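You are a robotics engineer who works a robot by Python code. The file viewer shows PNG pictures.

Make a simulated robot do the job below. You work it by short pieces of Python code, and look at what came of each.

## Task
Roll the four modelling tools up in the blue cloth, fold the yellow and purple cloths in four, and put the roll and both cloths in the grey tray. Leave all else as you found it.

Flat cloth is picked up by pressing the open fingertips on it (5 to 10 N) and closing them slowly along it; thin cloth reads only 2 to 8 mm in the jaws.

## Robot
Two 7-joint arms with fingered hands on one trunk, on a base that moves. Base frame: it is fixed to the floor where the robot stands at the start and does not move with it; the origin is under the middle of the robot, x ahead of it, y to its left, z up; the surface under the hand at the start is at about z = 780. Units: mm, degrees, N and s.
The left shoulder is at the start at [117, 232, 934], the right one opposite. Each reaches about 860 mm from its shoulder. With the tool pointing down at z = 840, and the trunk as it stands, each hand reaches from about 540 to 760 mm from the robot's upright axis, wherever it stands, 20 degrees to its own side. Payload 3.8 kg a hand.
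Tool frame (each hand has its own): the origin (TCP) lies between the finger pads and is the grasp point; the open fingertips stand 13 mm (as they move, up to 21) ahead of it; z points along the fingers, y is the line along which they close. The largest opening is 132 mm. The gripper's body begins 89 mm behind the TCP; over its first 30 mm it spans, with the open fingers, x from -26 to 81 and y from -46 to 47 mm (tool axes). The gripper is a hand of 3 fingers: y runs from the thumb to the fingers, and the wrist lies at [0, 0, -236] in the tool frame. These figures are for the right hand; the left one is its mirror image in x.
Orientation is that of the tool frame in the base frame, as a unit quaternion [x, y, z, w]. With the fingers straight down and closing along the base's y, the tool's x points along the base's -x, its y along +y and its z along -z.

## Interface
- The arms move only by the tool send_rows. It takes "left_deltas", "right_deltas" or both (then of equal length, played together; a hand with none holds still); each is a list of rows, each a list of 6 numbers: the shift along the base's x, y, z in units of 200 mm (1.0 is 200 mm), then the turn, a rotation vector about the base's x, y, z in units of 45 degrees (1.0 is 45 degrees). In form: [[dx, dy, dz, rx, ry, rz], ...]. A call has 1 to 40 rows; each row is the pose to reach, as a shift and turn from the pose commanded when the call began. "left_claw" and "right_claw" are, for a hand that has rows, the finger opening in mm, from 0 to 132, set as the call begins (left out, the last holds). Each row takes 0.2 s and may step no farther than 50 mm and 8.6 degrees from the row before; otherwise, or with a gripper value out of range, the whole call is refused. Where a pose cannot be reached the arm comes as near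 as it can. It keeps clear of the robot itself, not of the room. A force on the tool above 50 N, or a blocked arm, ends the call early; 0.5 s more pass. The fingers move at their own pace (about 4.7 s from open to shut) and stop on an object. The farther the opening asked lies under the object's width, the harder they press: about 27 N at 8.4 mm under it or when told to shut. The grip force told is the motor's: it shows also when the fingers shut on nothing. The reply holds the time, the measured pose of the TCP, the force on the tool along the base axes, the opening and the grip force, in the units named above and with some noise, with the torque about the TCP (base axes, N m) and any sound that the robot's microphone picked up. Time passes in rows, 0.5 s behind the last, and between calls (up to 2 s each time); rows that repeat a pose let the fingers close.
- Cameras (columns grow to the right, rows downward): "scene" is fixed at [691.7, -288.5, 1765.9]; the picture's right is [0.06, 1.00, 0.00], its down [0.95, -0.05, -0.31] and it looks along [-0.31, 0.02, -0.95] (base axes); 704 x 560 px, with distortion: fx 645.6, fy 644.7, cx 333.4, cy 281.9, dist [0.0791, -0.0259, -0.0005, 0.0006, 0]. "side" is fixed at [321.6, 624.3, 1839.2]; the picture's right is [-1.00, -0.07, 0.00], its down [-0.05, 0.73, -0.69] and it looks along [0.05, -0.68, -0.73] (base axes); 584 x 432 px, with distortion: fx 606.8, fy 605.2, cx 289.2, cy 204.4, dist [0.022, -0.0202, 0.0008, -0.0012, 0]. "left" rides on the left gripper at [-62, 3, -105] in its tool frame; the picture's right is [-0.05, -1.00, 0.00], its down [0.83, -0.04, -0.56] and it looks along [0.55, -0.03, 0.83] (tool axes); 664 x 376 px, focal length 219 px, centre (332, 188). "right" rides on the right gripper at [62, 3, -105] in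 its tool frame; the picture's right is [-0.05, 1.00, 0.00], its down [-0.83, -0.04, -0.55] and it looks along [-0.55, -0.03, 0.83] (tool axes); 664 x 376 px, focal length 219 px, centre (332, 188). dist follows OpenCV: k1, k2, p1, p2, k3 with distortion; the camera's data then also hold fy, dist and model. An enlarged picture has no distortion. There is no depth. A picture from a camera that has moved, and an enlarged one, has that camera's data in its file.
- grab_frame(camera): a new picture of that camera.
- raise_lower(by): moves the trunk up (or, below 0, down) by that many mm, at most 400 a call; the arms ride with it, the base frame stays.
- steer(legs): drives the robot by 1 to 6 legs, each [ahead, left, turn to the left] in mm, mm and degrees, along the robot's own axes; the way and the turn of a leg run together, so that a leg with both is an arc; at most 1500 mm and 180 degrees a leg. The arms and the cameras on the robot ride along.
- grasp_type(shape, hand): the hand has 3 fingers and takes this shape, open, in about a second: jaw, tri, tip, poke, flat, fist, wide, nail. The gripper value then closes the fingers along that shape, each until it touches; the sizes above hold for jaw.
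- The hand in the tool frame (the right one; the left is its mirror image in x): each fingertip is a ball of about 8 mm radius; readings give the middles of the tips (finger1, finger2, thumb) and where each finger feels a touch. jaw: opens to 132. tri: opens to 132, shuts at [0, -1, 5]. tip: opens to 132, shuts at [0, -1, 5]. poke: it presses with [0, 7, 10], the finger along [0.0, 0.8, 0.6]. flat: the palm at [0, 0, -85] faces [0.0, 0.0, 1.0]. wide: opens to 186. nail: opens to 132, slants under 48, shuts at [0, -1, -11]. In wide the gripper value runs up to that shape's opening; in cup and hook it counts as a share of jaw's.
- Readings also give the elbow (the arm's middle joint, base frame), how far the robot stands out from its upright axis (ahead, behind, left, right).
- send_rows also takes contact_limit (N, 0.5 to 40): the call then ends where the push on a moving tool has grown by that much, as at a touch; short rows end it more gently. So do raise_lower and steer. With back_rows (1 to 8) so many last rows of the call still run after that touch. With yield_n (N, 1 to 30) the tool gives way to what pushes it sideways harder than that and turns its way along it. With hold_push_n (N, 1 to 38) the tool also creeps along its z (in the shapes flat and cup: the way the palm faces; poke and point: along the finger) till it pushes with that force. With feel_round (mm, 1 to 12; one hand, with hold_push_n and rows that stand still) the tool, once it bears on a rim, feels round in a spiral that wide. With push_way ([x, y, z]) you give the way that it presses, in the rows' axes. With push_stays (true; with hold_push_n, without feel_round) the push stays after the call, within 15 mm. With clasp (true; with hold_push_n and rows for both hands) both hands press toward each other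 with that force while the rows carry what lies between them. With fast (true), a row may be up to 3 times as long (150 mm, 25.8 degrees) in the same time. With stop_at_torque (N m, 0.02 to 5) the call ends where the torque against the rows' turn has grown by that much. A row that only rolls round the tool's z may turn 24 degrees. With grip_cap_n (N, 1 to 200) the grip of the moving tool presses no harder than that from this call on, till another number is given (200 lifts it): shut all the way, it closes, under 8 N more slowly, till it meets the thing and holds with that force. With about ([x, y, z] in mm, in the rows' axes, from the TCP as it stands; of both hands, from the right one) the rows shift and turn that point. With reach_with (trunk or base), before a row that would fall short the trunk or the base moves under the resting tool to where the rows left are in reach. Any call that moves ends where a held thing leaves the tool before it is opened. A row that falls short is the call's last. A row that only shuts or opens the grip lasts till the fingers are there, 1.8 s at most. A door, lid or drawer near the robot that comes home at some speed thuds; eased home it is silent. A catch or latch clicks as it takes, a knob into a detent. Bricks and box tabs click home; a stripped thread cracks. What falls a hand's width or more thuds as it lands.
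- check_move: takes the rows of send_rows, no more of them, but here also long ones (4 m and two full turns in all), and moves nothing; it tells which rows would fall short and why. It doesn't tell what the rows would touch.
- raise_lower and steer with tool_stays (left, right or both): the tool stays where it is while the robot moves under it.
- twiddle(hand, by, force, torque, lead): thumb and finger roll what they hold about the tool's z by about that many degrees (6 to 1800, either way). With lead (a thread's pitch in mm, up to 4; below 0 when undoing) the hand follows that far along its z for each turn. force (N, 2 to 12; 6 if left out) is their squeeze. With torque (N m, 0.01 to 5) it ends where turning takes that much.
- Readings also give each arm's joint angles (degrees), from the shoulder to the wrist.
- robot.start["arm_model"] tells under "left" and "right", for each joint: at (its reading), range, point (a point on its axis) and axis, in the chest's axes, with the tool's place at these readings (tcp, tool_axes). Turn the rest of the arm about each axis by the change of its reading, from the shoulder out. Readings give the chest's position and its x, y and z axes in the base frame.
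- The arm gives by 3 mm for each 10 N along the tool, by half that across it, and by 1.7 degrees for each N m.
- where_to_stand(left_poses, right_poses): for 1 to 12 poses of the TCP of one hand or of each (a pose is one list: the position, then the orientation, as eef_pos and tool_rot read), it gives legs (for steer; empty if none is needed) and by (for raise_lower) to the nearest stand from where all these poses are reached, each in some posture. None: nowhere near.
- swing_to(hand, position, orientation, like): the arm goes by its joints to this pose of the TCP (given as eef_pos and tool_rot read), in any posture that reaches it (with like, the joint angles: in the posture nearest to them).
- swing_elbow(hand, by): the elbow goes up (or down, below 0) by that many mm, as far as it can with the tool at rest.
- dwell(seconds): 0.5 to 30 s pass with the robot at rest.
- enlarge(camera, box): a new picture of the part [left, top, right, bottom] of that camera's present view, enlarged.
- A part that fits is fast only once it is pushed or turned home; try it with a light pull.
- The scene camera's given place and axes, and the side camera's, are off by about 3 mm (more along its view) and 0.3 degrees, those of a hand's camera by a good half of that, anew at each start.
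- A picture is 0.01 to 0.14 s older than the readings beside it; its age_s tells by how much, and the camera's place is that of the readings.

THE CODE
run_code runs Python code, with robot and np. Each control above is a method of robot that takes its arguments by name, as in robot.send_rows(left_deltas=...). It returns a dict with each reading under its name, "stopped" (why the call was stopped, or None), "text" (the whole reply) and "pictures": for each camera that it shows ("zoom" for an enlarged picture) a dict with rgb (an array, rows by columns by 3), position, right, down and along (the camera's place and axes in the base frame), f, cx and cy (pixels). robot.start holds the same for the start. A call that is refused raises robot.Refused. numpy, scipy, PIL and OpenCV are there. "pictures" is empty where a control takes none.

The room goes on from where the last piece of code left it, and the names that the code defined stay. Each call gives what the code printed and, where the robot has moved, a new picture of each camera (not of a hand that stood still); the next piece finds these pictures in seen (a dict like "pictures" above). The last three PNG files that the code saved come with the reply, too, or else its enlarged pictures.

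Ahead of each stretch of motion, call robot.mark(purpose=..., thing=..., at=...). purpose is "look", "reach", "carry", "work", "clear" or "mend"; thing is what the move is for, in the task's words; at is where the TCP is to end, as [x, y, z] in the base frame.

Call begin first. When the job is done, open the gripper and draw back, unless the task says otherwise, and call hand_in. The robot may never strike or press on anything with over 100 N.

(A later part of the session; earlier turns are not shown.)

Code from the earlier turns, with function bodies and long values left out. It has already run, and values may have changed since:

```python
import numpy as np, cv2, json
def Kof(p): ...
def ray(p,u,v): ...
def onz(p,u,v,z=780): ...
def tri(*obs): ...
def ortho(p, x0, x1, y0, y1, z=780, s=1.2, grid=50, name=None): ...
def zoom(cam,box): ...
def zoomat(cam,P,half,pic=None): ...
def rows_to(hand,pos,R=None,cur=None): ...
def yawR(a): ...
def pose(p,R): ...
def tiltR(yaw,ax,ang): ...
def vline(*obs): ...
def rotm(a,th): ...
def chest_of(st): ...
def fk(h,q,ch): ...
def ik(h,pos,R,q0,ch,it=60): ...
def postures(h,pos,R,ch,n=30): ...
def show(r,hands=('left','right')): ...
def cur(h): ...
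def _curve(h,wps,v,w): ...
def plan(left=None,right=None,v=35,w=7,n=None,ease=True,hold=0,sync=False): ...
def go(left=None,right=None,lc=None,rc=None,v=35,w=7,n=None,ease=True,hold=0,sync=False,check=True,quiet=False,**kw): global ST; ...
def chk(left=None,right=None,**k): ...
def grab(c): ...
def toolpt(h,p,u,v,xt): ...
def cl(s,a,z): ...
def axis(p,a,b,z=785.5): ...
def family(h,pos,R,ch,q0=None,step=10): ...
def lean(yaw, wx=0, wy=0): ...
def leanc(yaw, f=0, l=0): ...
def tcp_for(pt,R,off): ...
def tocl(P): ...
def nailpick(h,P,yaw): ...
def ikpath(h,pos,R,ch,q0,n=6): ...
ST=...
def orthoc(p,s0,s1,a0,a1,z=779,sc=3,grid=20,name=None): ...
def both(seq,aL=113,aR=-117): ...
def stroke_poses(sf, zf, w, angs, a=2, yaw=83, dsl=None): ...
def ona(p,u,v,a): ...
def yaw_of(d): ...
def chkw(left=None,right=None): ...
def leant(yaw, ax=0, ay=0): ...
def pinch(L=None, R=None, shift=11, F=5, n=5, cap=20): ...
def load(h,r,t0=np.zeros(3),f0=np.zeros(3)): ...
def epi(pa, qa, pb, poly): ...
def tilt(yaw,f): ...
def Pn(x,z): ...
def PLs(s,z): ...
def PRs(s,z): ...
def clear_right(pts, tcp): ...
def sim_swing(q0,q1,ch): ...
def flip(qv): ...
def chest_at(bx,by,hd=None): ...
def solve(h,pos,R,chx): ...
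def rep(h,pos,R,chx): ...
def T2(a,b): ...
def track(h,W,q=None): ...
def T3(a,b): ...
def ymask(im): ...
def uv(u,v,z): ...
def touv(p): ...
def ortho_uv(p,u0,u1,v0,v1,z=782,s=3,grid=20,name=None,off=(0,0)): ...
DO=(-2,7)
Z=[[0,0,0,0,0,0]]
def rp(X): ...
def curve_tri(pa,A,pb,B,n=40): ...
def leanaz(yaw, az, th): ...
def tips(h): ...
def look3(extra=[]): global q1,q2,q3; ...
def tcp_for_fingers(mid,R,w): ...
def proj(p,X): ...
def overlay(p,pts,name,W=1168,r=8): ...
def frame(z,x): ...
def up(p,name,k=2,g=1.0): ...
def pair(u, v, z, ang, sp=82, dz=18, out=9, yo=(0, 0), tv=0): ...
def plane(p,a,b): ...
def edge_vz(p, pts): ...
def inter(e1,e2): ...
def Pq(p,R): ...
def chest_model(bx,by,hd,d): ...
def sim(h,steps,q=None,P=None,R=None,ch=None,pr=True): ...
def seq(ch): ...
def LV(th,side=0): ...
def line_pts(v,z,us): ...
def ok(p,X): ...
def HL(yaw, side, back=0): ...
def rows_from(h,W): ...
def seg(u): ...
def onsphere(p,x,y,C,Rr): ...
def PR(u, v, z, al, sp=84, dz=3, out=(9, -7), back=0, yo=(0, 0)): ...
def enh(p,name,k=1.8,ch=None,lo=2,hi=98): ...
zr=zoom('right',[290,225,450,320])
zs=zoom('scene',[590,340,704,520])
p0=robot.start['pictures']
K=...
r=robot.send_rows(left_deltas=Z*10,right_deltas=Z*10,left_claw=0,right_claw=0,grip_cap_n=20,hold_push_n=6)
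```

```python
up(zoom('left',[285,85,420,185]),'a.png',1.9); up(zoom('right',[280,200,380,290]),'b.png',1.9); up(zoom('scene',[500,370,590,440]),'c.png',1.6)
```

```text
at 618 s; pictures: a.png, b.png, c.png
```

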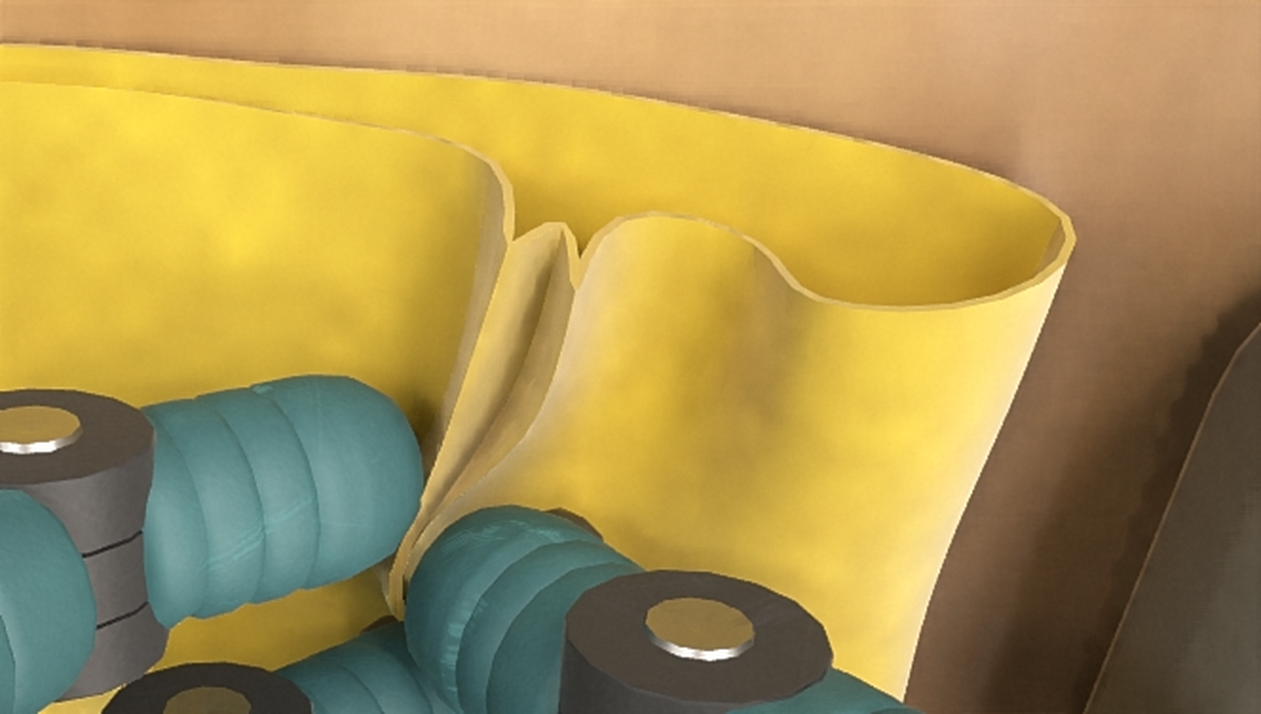

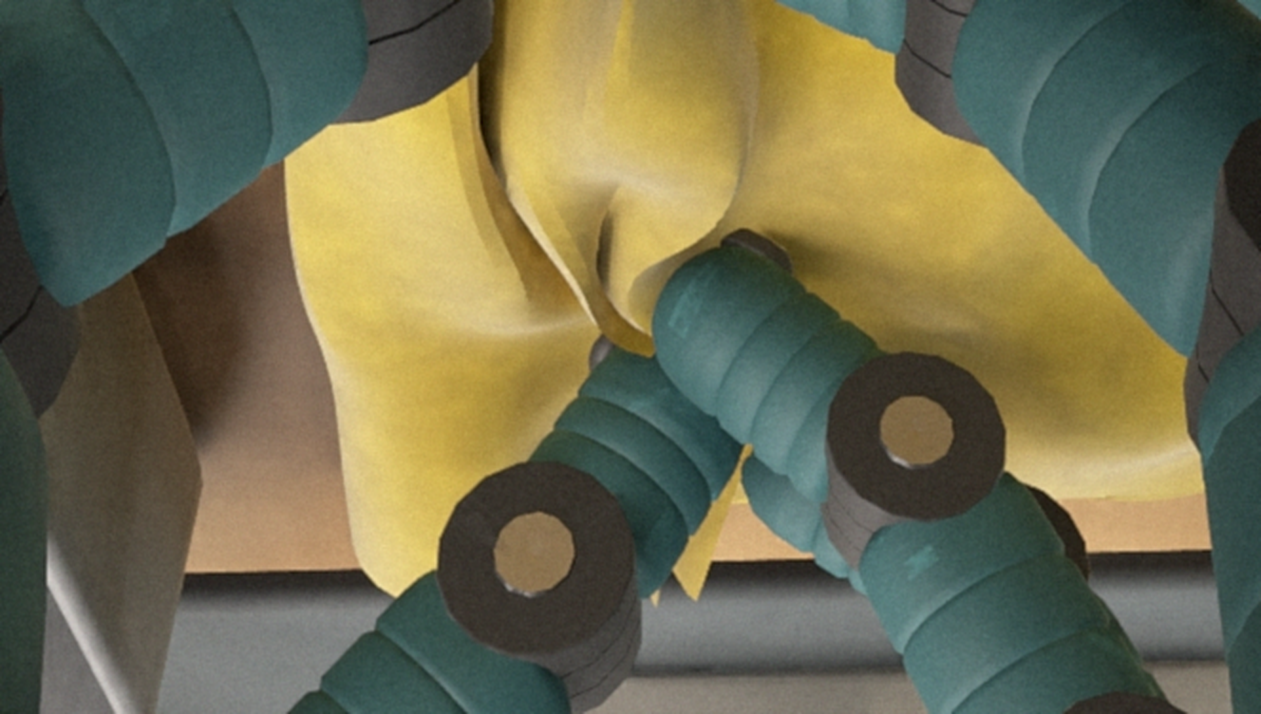

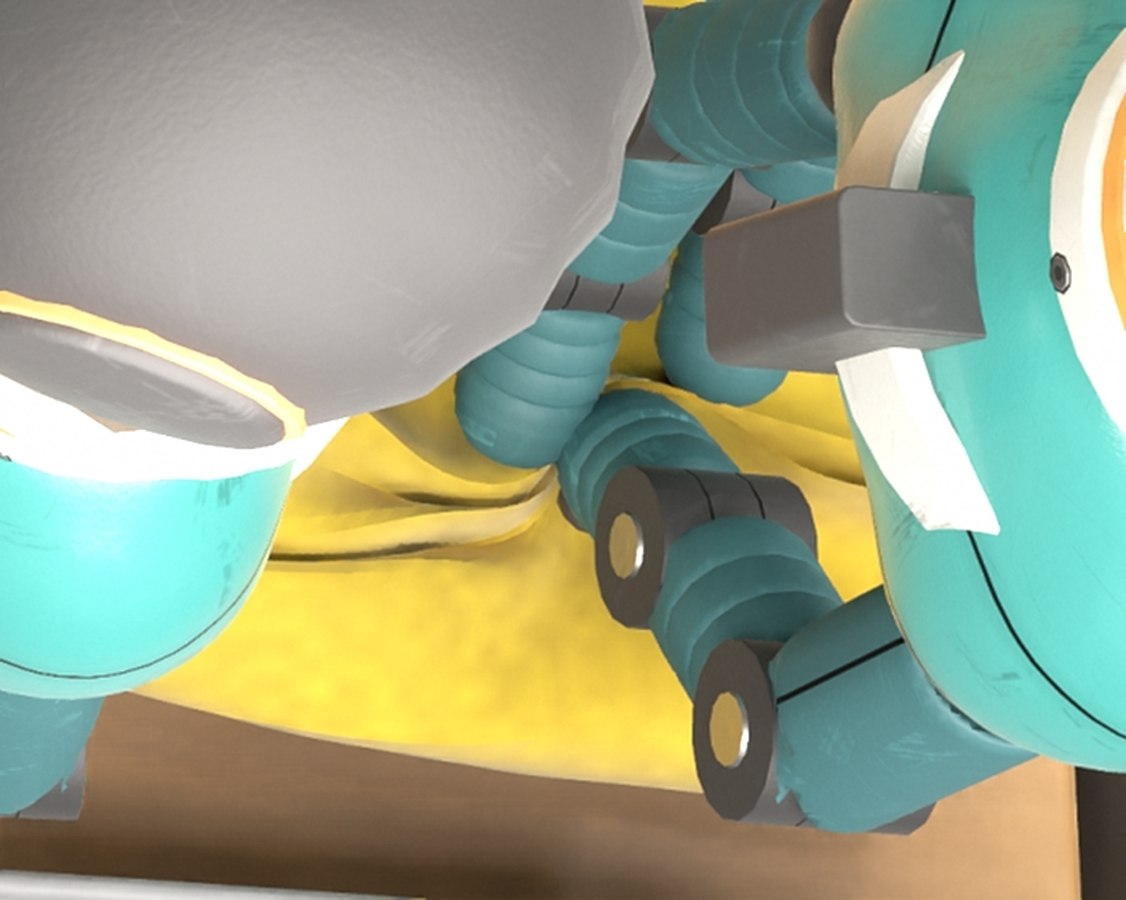

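```python
zl=zoom('left',[150,60,440,200]); ortho_uv(zl,340,430,160,320,z=781,s=6,grid=10,name='a.png')
zd=zoom('side',[160,335,235,378]); up(zd,'b.png',2)
ortho_uv(zd,340,430,160,320,z=781,s=6,grid=10,name='c.png',off=DO)
print([ (touv(cur(h)[0]).round(0),cur(h)[0][2]) for h in('left','right')]); print(ST['t'])
```

```text
[(array([378., 264.]), np.float64(793.7)), (array([295., 263.]), np.float64(796.7))]
618.3
at 618 s; pictures: a.png, b.png, c.png
```

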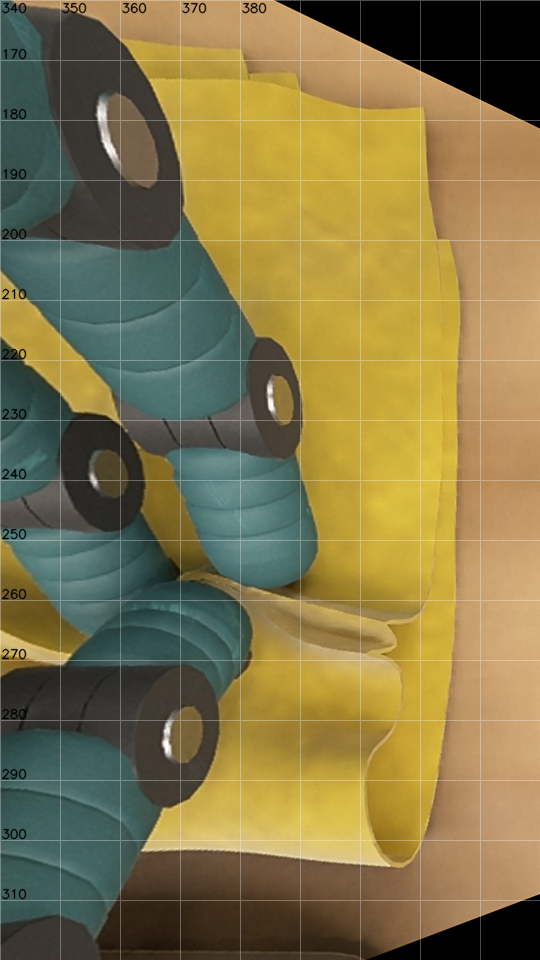

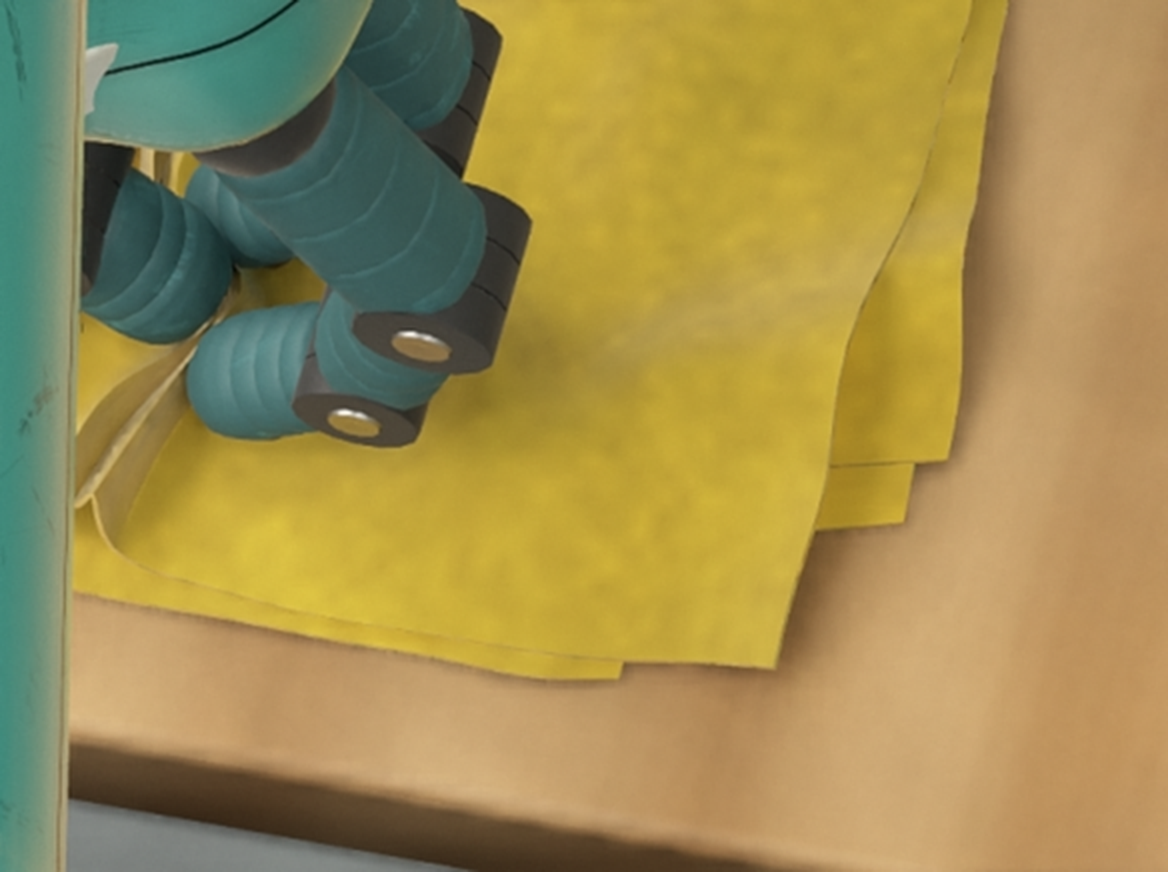

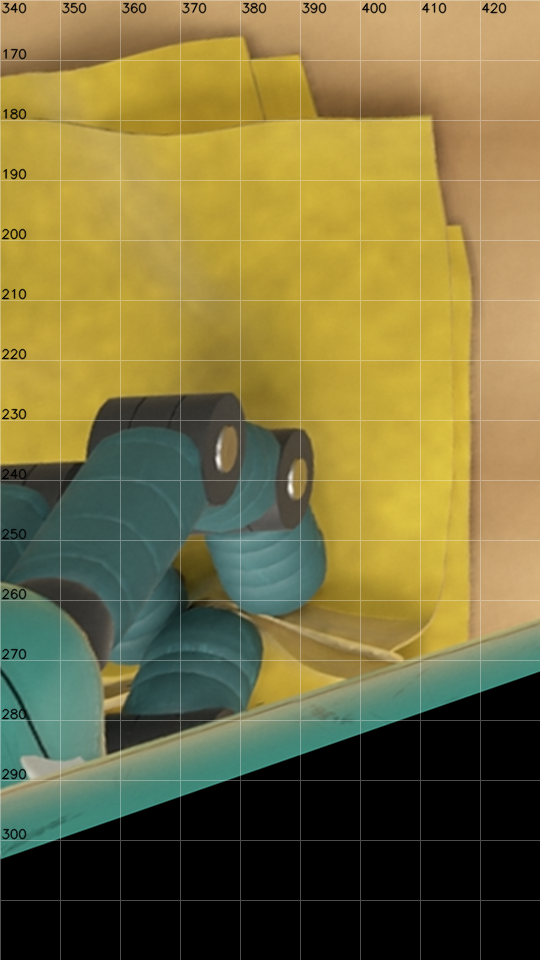

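```python
robot.mark(purpose='mend',thing='yellow cloth',at=[float(x) for x in uv(374,262,795)])
r=robot.send_rows(left_deltas=Z*8,left_claw=44,hold_push_n=3); ST.update(r); show(r,['left'])
r=go(left=[(uv(380,262,806),HL(83,7,-1)),(uv(380,259,824),HL(83,7,-1))],right=[(uv(295,261,806),HL(83,-10,-1)),(uv(296,258,826),HL(83,-16,-1))],v=10,sync=True)
print(ST['left_fingertips'],ST['right_fingertips'])
up(zoom('left',[170,50,450,290]),'a.png',1.7); up(zoom('right',[230,60,520,290]),'b.png',1.7); up(zoom('side',[140,280,250,380]),'c.png',1.7)
```

```text
t 621.0 stopped None
left pos [587.9, 39.7, 793.4] z [-0.02 -0.11 -0.99] y [-0.99  0.12  0.01] w 22.3 gf 0.4 F [-1.2, 0.4, 4.8] elb [510.1, 353.9, 1040.1] q [117, 63, -76, 105, -82, 81, 72]
t 622.4 stopped None
left pos [582.8, 40.9, 821.9] z [-0.03 -0.12 -0.99] y [-0.99  0.12  0.02] w 42.8 gf 0.0 F [-0.5, -0.1, -0.6] elb [508.0, 356.9, 1051.9] q [119, 64, -74, 106, -79, 84, 72]
right pos [572.1, -43.2, 823.2] z [ 0.01  0.27 -0.96] y [-0.99  0.12  0.02] w 1.8 gf 19.4 F [-0.4, 0.5, -1.0] elb [412.1, -360.1, 1012.0] q [116, 46, -66, 95, -83, 83, 71]
  >> ["left joints allow a turn about the tool's z of: [240.0, -100.0]", "right joints allow a turn about the tool's z of: [100.0, -240.0]", 'stops so far: 2']
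[[-12.0, 30.6, 5.2], [12.3, 30.6, 4.8], [0.5, -31.4, 4.3]] [[11.9, 9.5, 3.2], [-12.0, 8.2, 5.8], [-0.1, -9.6, 3.5]]
at 623 s; pictures: scene, right, left, side, a.png, b.png, c.png
```

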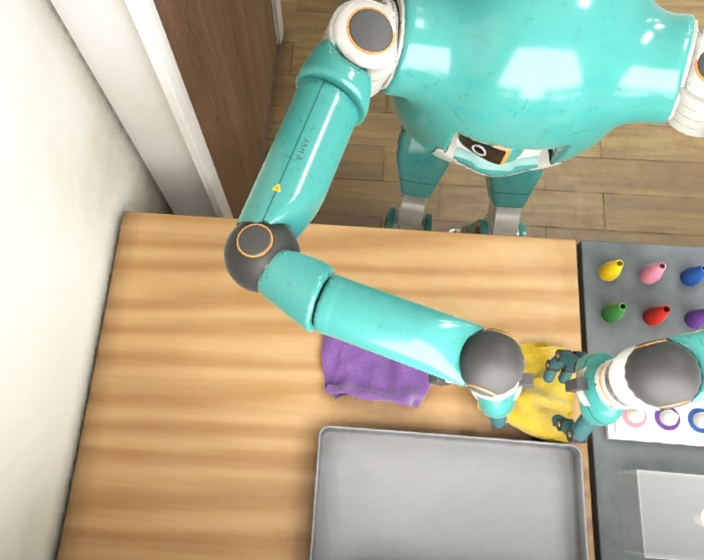

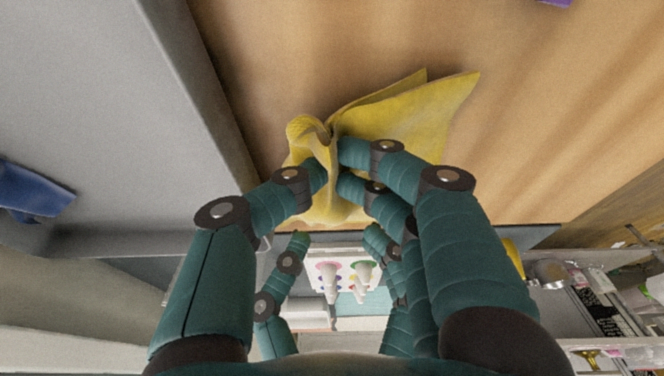

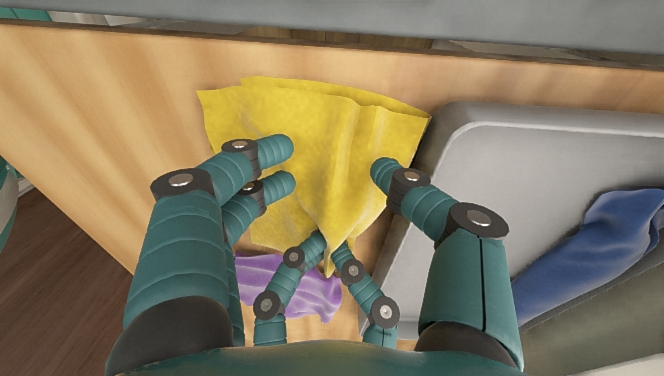

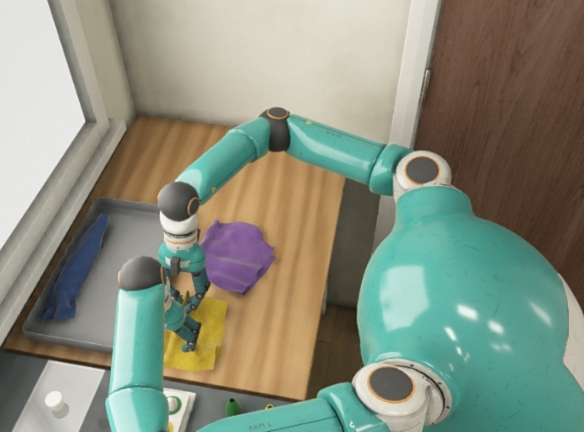

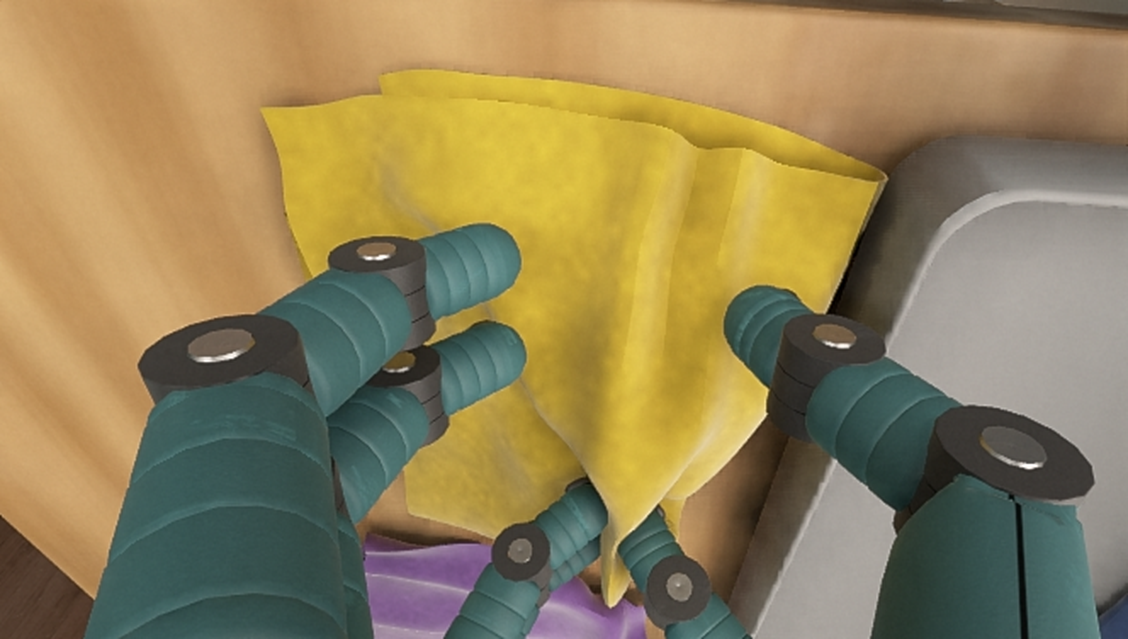

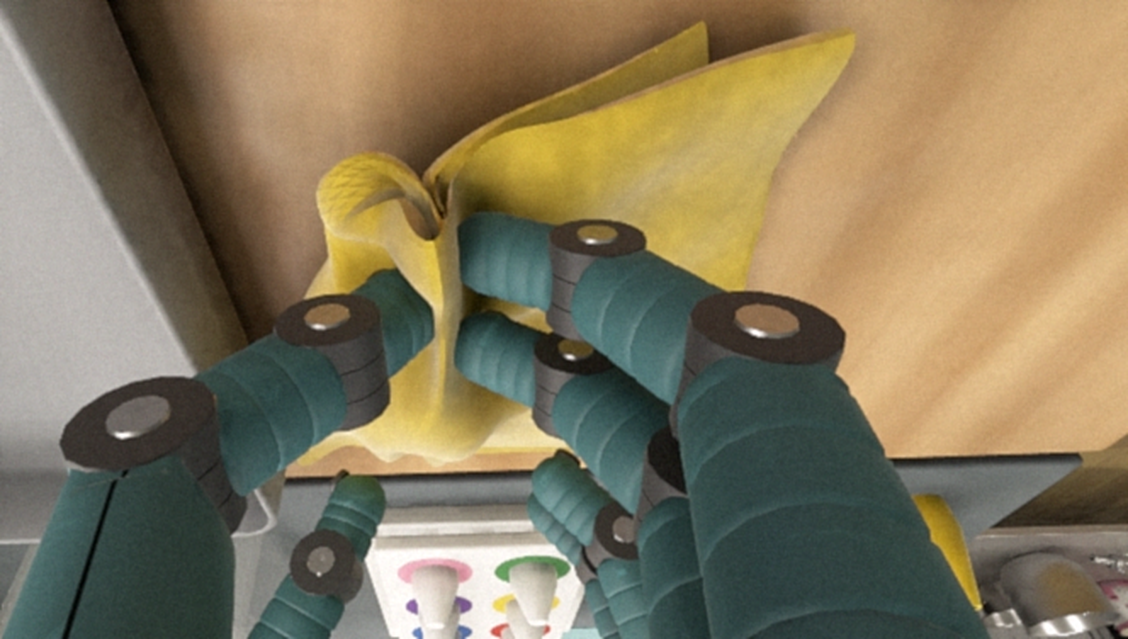

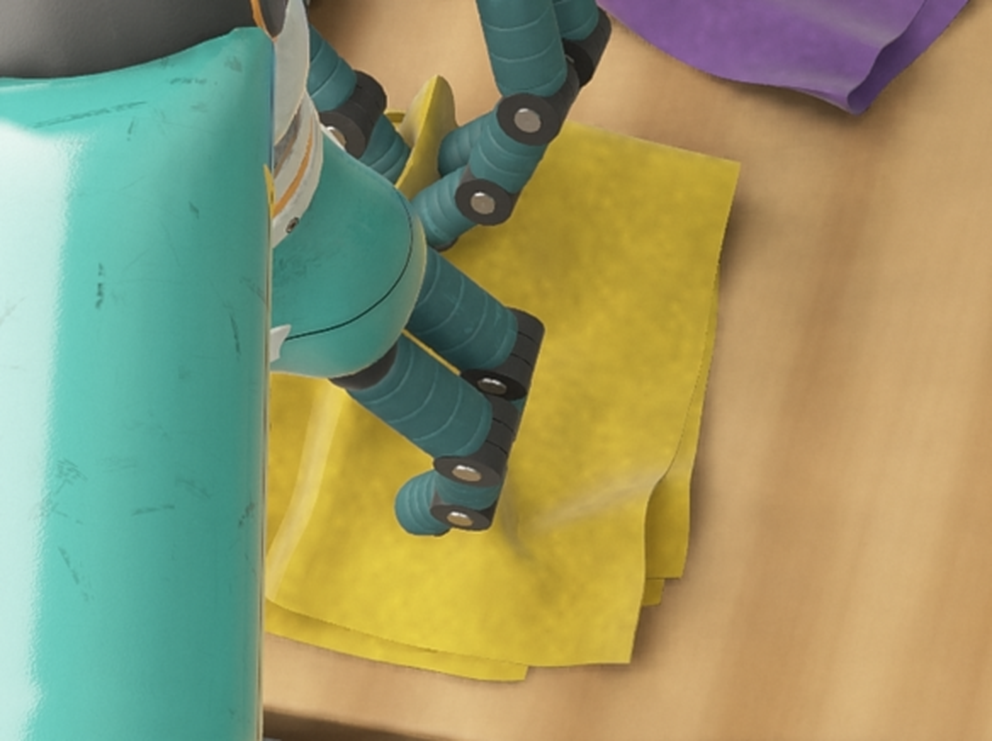

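```python
RL=HL(83,5,-1)
r=go(left=[(uv(366,262,816),RL),(uv(360,264,805),RL)],right=[(uv(296,259,828),HL(83,-17,-1)),(uv(297,261,830),HL(83,-18,-1))],v=10,sync=True)
zl=zoom('left',[220,70,450,290]); up(zl,'a.png',1.7); up(zoom('scene',[450,340,620,450]),'b.png',1.6)
for h in('left','right'): print([np.r_[touv(t),t[2]].round(0) for t in tips(h)])
```

```text
t 623.7 stopped None
left pos [585.4, 20.5, 804.5] z [-0.03 -0.09 -1.  ] y [-0.99  0.12  0.02] w 42.8 gf 0.1 F [-0.4, 0.0, -0.2] elb [518.0, 330.1, 1044.1] q [119, 59, -76, 103, -81, 84, 74]
right pos [574.3, -41.3, 830.0] z [ 0.02  0.31 -0.95] y [-0.99  0.12  0.02] w 1.8 gf 20.1 F [-0.3, 0.4, -0.9] elb [411.0, -363.1, 1010.8] q [115, 46, -65, 94, -82, 82, 70]
  >> ["left joints allow a turn about the tool's z of: [240.0, -100.0]", "right joints allow a turn about the tool's z of: [100.0, -240.0]", 'stops so far: 2']
[array([371., 233., 799.]), array([347., 233., 801.]), array([359., 295., 800.])]
[array([287., 251., 823.]), array([310., 252., 828.]), array([298., 270., 827.])]
at 624 s; pictures: scene, right, left, side, a.png, b.png
```

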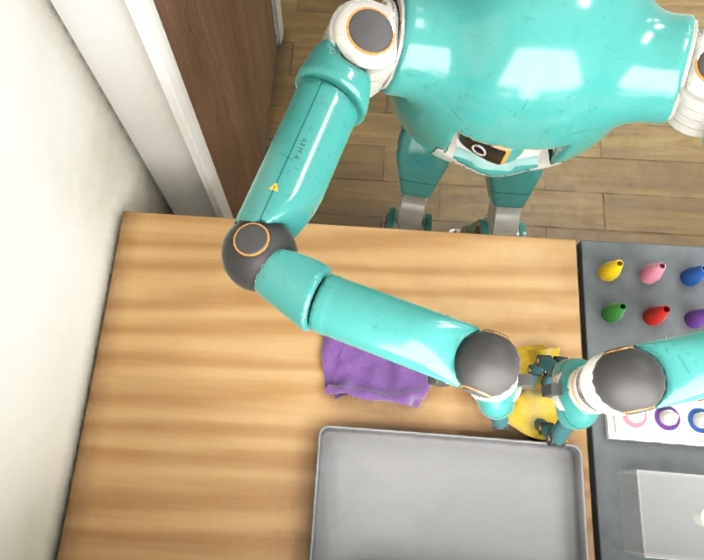

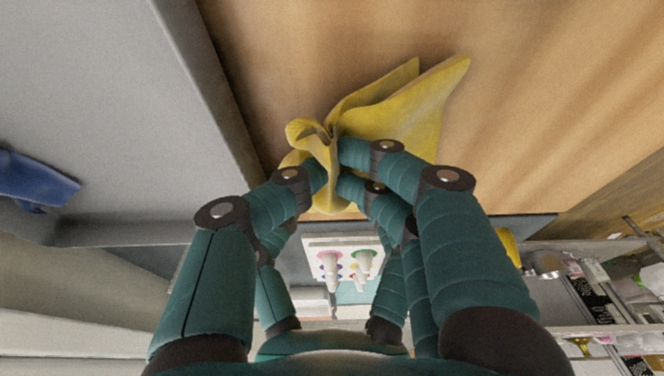

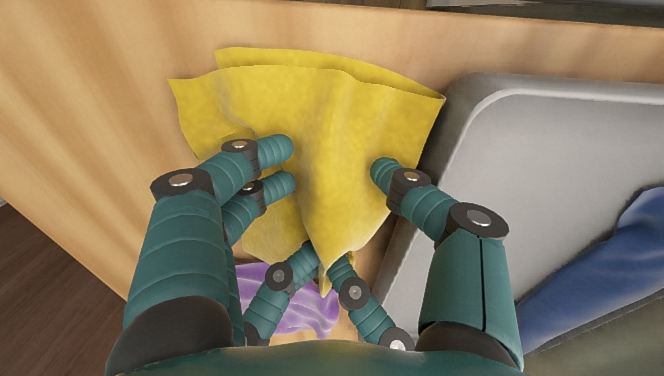

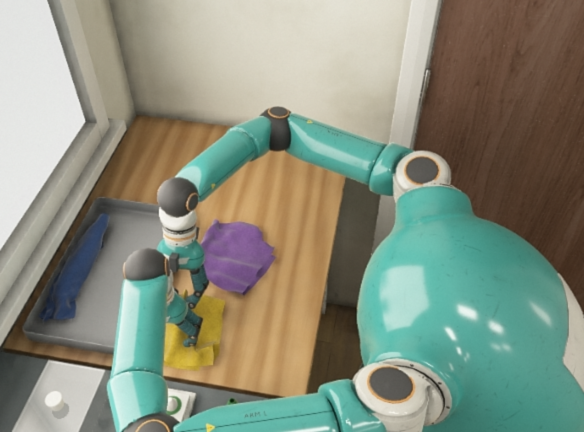

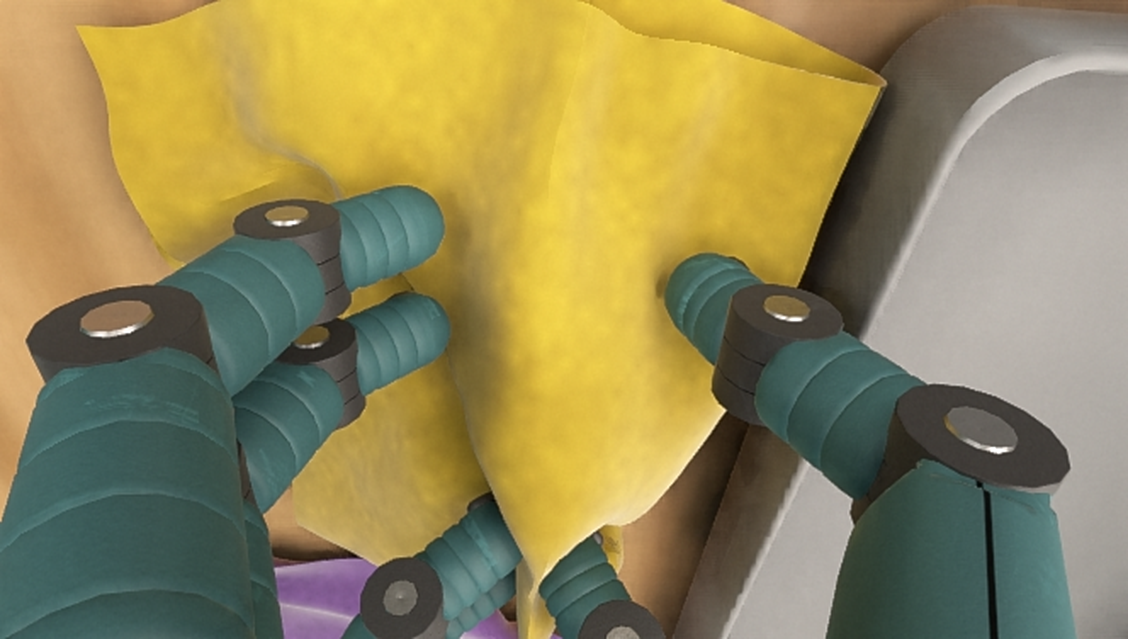

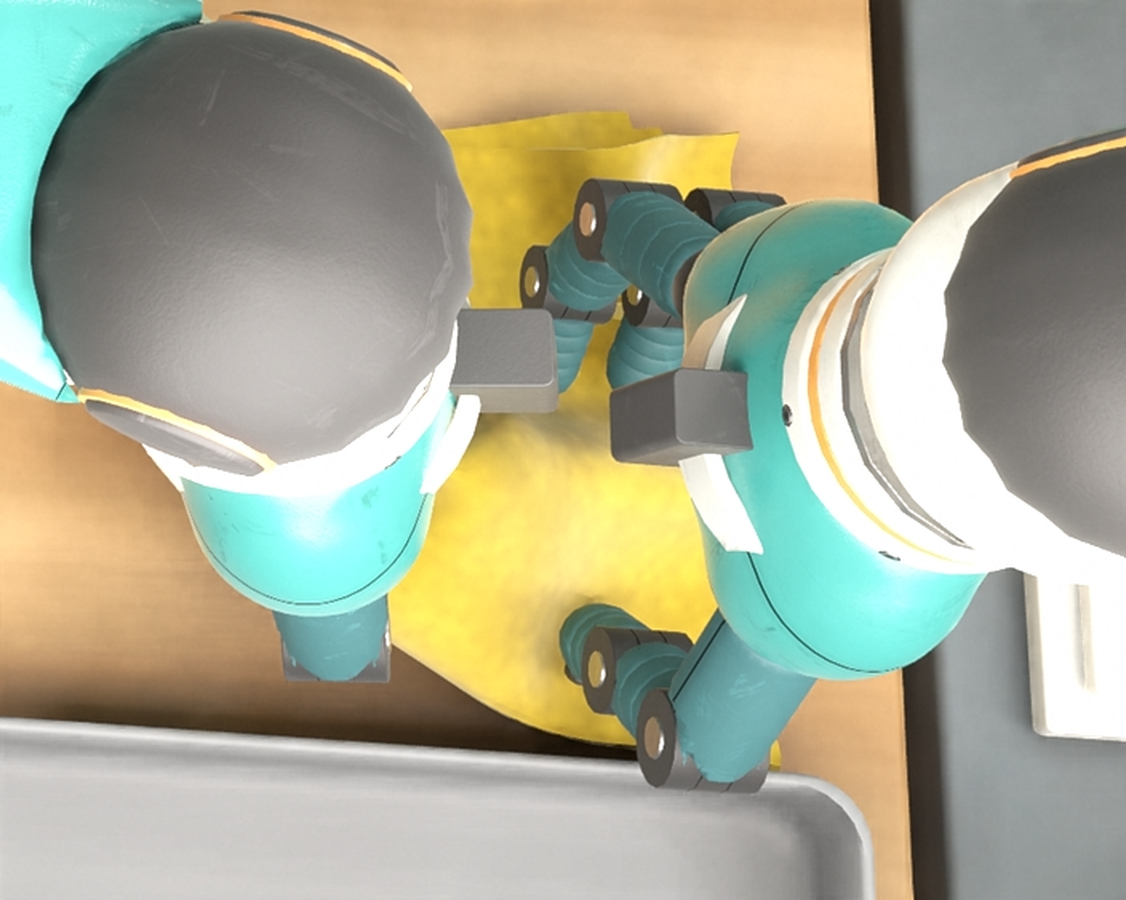

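```python
r=go(left=[uv(360,261,797)],n=1,hold=3,hold_push_n=8)
r=robot.send_rows(left_deltas=Z*10,left_claw=0,grip_cap_n=20,hold_push_n=8); ST.update(r); show(r)
print(ST['left_fingertips'],ST['right_fingertips'])
up(zoom('left',[150,30,450,260]),'a.png',1.8); up(zoom('side',[140,290,250,385]),'c.png',1.7)
```

```text
t 624.8 stopped None
left pos [582.1, 19.8, 793.5] z [-0.03 -0.09 -1.  ] y [-0.99  0.13  0.02] w 43.9 gf 0.0 F [-0.2, 1.2, 9.4] elb [517.8, 331.0, 1038.0] q [118, 59, -76, 104, -83, 83, 74]
  >> ["left joints allow a turn about the tool's z of: [240.0, -100.0]", 'stops so far: 2']
t 629.4 stopped None
left pos [581.3, 19.2, 793.1] z [-0.03 -0.09 -1.  ] y [-0.99  0.13  0.02] w 3.6 gf 20.0 F [-1.0, -0.3, 7.8] elb [517.8, 331.0, 1038.0] q [118, 59, -76, 104, -83, 83, 75]
right pos [573.9, -41.1, 830.0] z [ 0.02  0.31 -0.95] y [-0.99  0.12  0.02] w 1.8 gf 19.6 F [-0.1, 1.0, -1.4] elb [411.0, -363.1, 1010.8] q [115, 46, -65, 94, -82, 82, 70]
[[-12.0, 8.8, 4.4], [11.7, 5.3, 4.6], [-0.9, -11.3, 2.7]] [[11.9, 9.5, 3.2], [-12.0, 8.2, 5.8], [-0.1, -9.6, 3.5]]
at 629 s; pictures: scene, left, side, a.png, c.png
```

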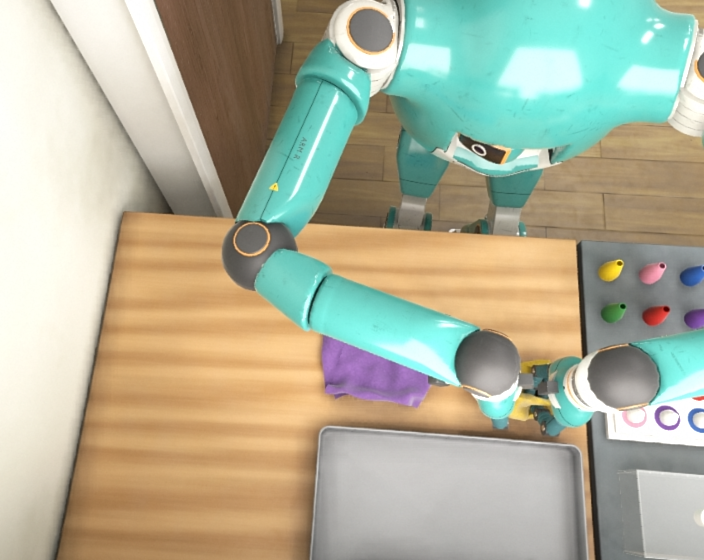

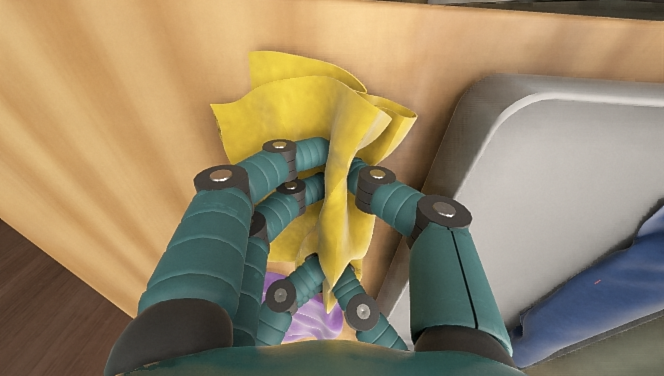

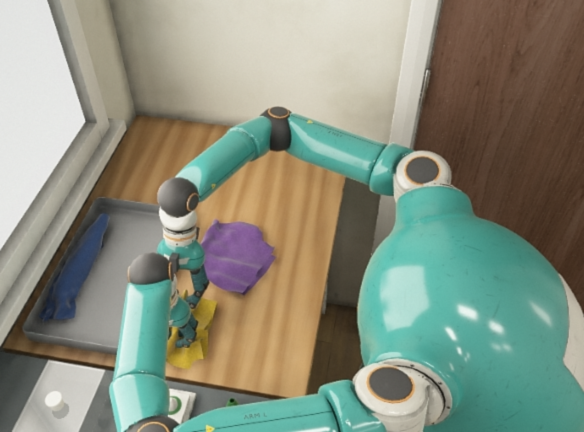

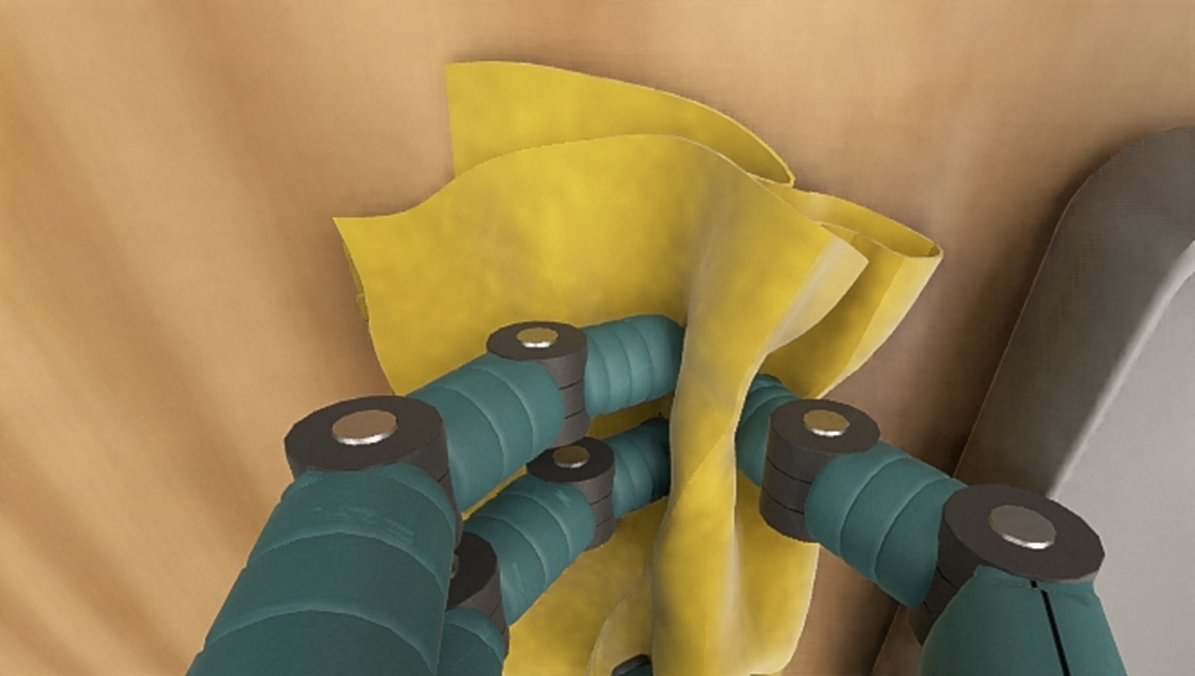

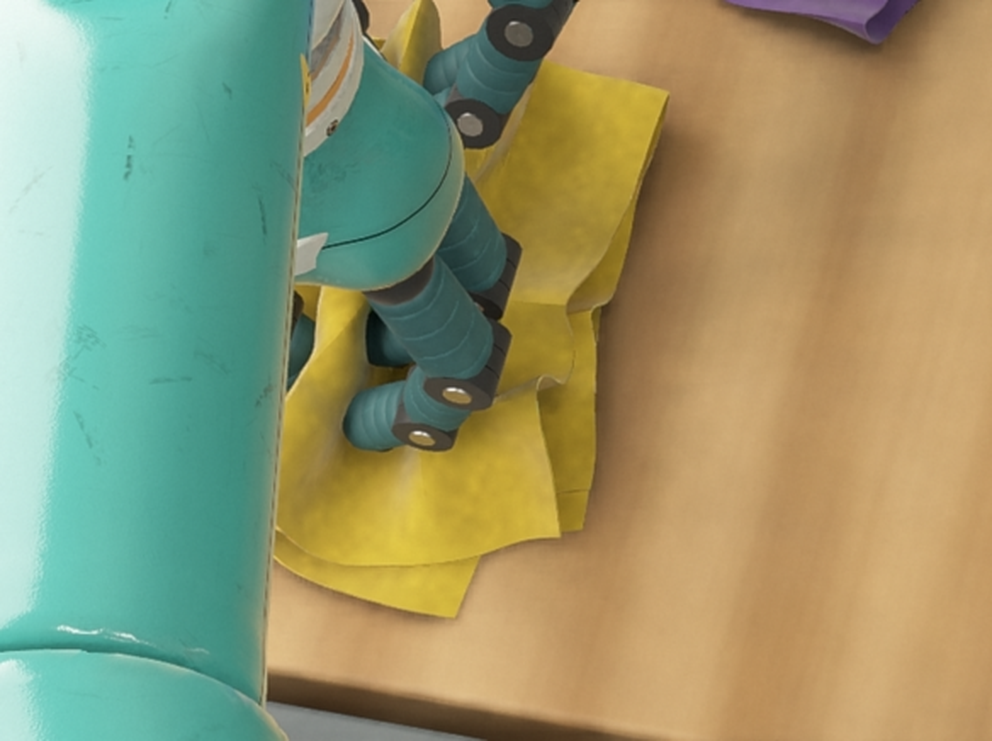

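```python
robot.mark(purpose='carry',thing='yellow cloth',at=[float(x) for x in uv(282,415,805)])
WL=[(uv(363,259,826),HL(83,7,0)),(uv(362,262,872),HL(83,9,4)),(uv(355,292,903),HL(83,10,10))]
WR=[(uv(294,259,842),HL(83,-14,0)),(uv(290,262,877),HL(83,-11,4)),(uv(282,292,906),HL(83,-10,10))]
r=go(left=WL,right=WR,v=15,sync=True,hold=2)
print(ST['left_fingertips'],ST['right_fingertips'])
zl=zoom('left',[220,30,450,230]); up(zl,'a.png',1.7); zr=zoom('right',[240,30,460,230]); up(zr,'b.png',1.7); zd=zoom('side',[120,260,230,360]); up(zd,'c.png',1.7)
```

```text
t 631.9 stopped None
left pos [613.1, 12.7, 898.7] z [ 0.15 -0.18 -0.97] y [-0.98  0.11 -0.17] w 2.9 gf 19.7 F [-0.4, -2.7, -1.6] elb [507.0, 342.9, 1081.0] q [125, 63, -70, 104, -83, 86, 74]
right pos [603.5, -59.7, 906.3] z [ 0.19  0.15 -0.97] y [-0.98  0.13 -0.17] w 1.4 gf 20.2 F [-0.1, 3.0, 0.2] elb [411.9, -348.0, 1068.0] q [126, 46, -66, 93, -87, 90, 72]
  >> ["left joints allow a turn about the tool's z of: [240.0, -100.0]", "right joints allow a turn about the tool's z of: [100.0, -240.0]", 'stops so far: 2']
[[-12.4, 6.7, 4.0], [11.7, 5.3, 4.6], [-1.2, -11.3, 4.1]] [[11.9, 9.5, 3.2], [-12.0, 8.2, 5.8], [-0.1, -9.6, 3.5]]
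at 632 s; pictures: scene, right, left, side, a.png, b.png, c.png
```

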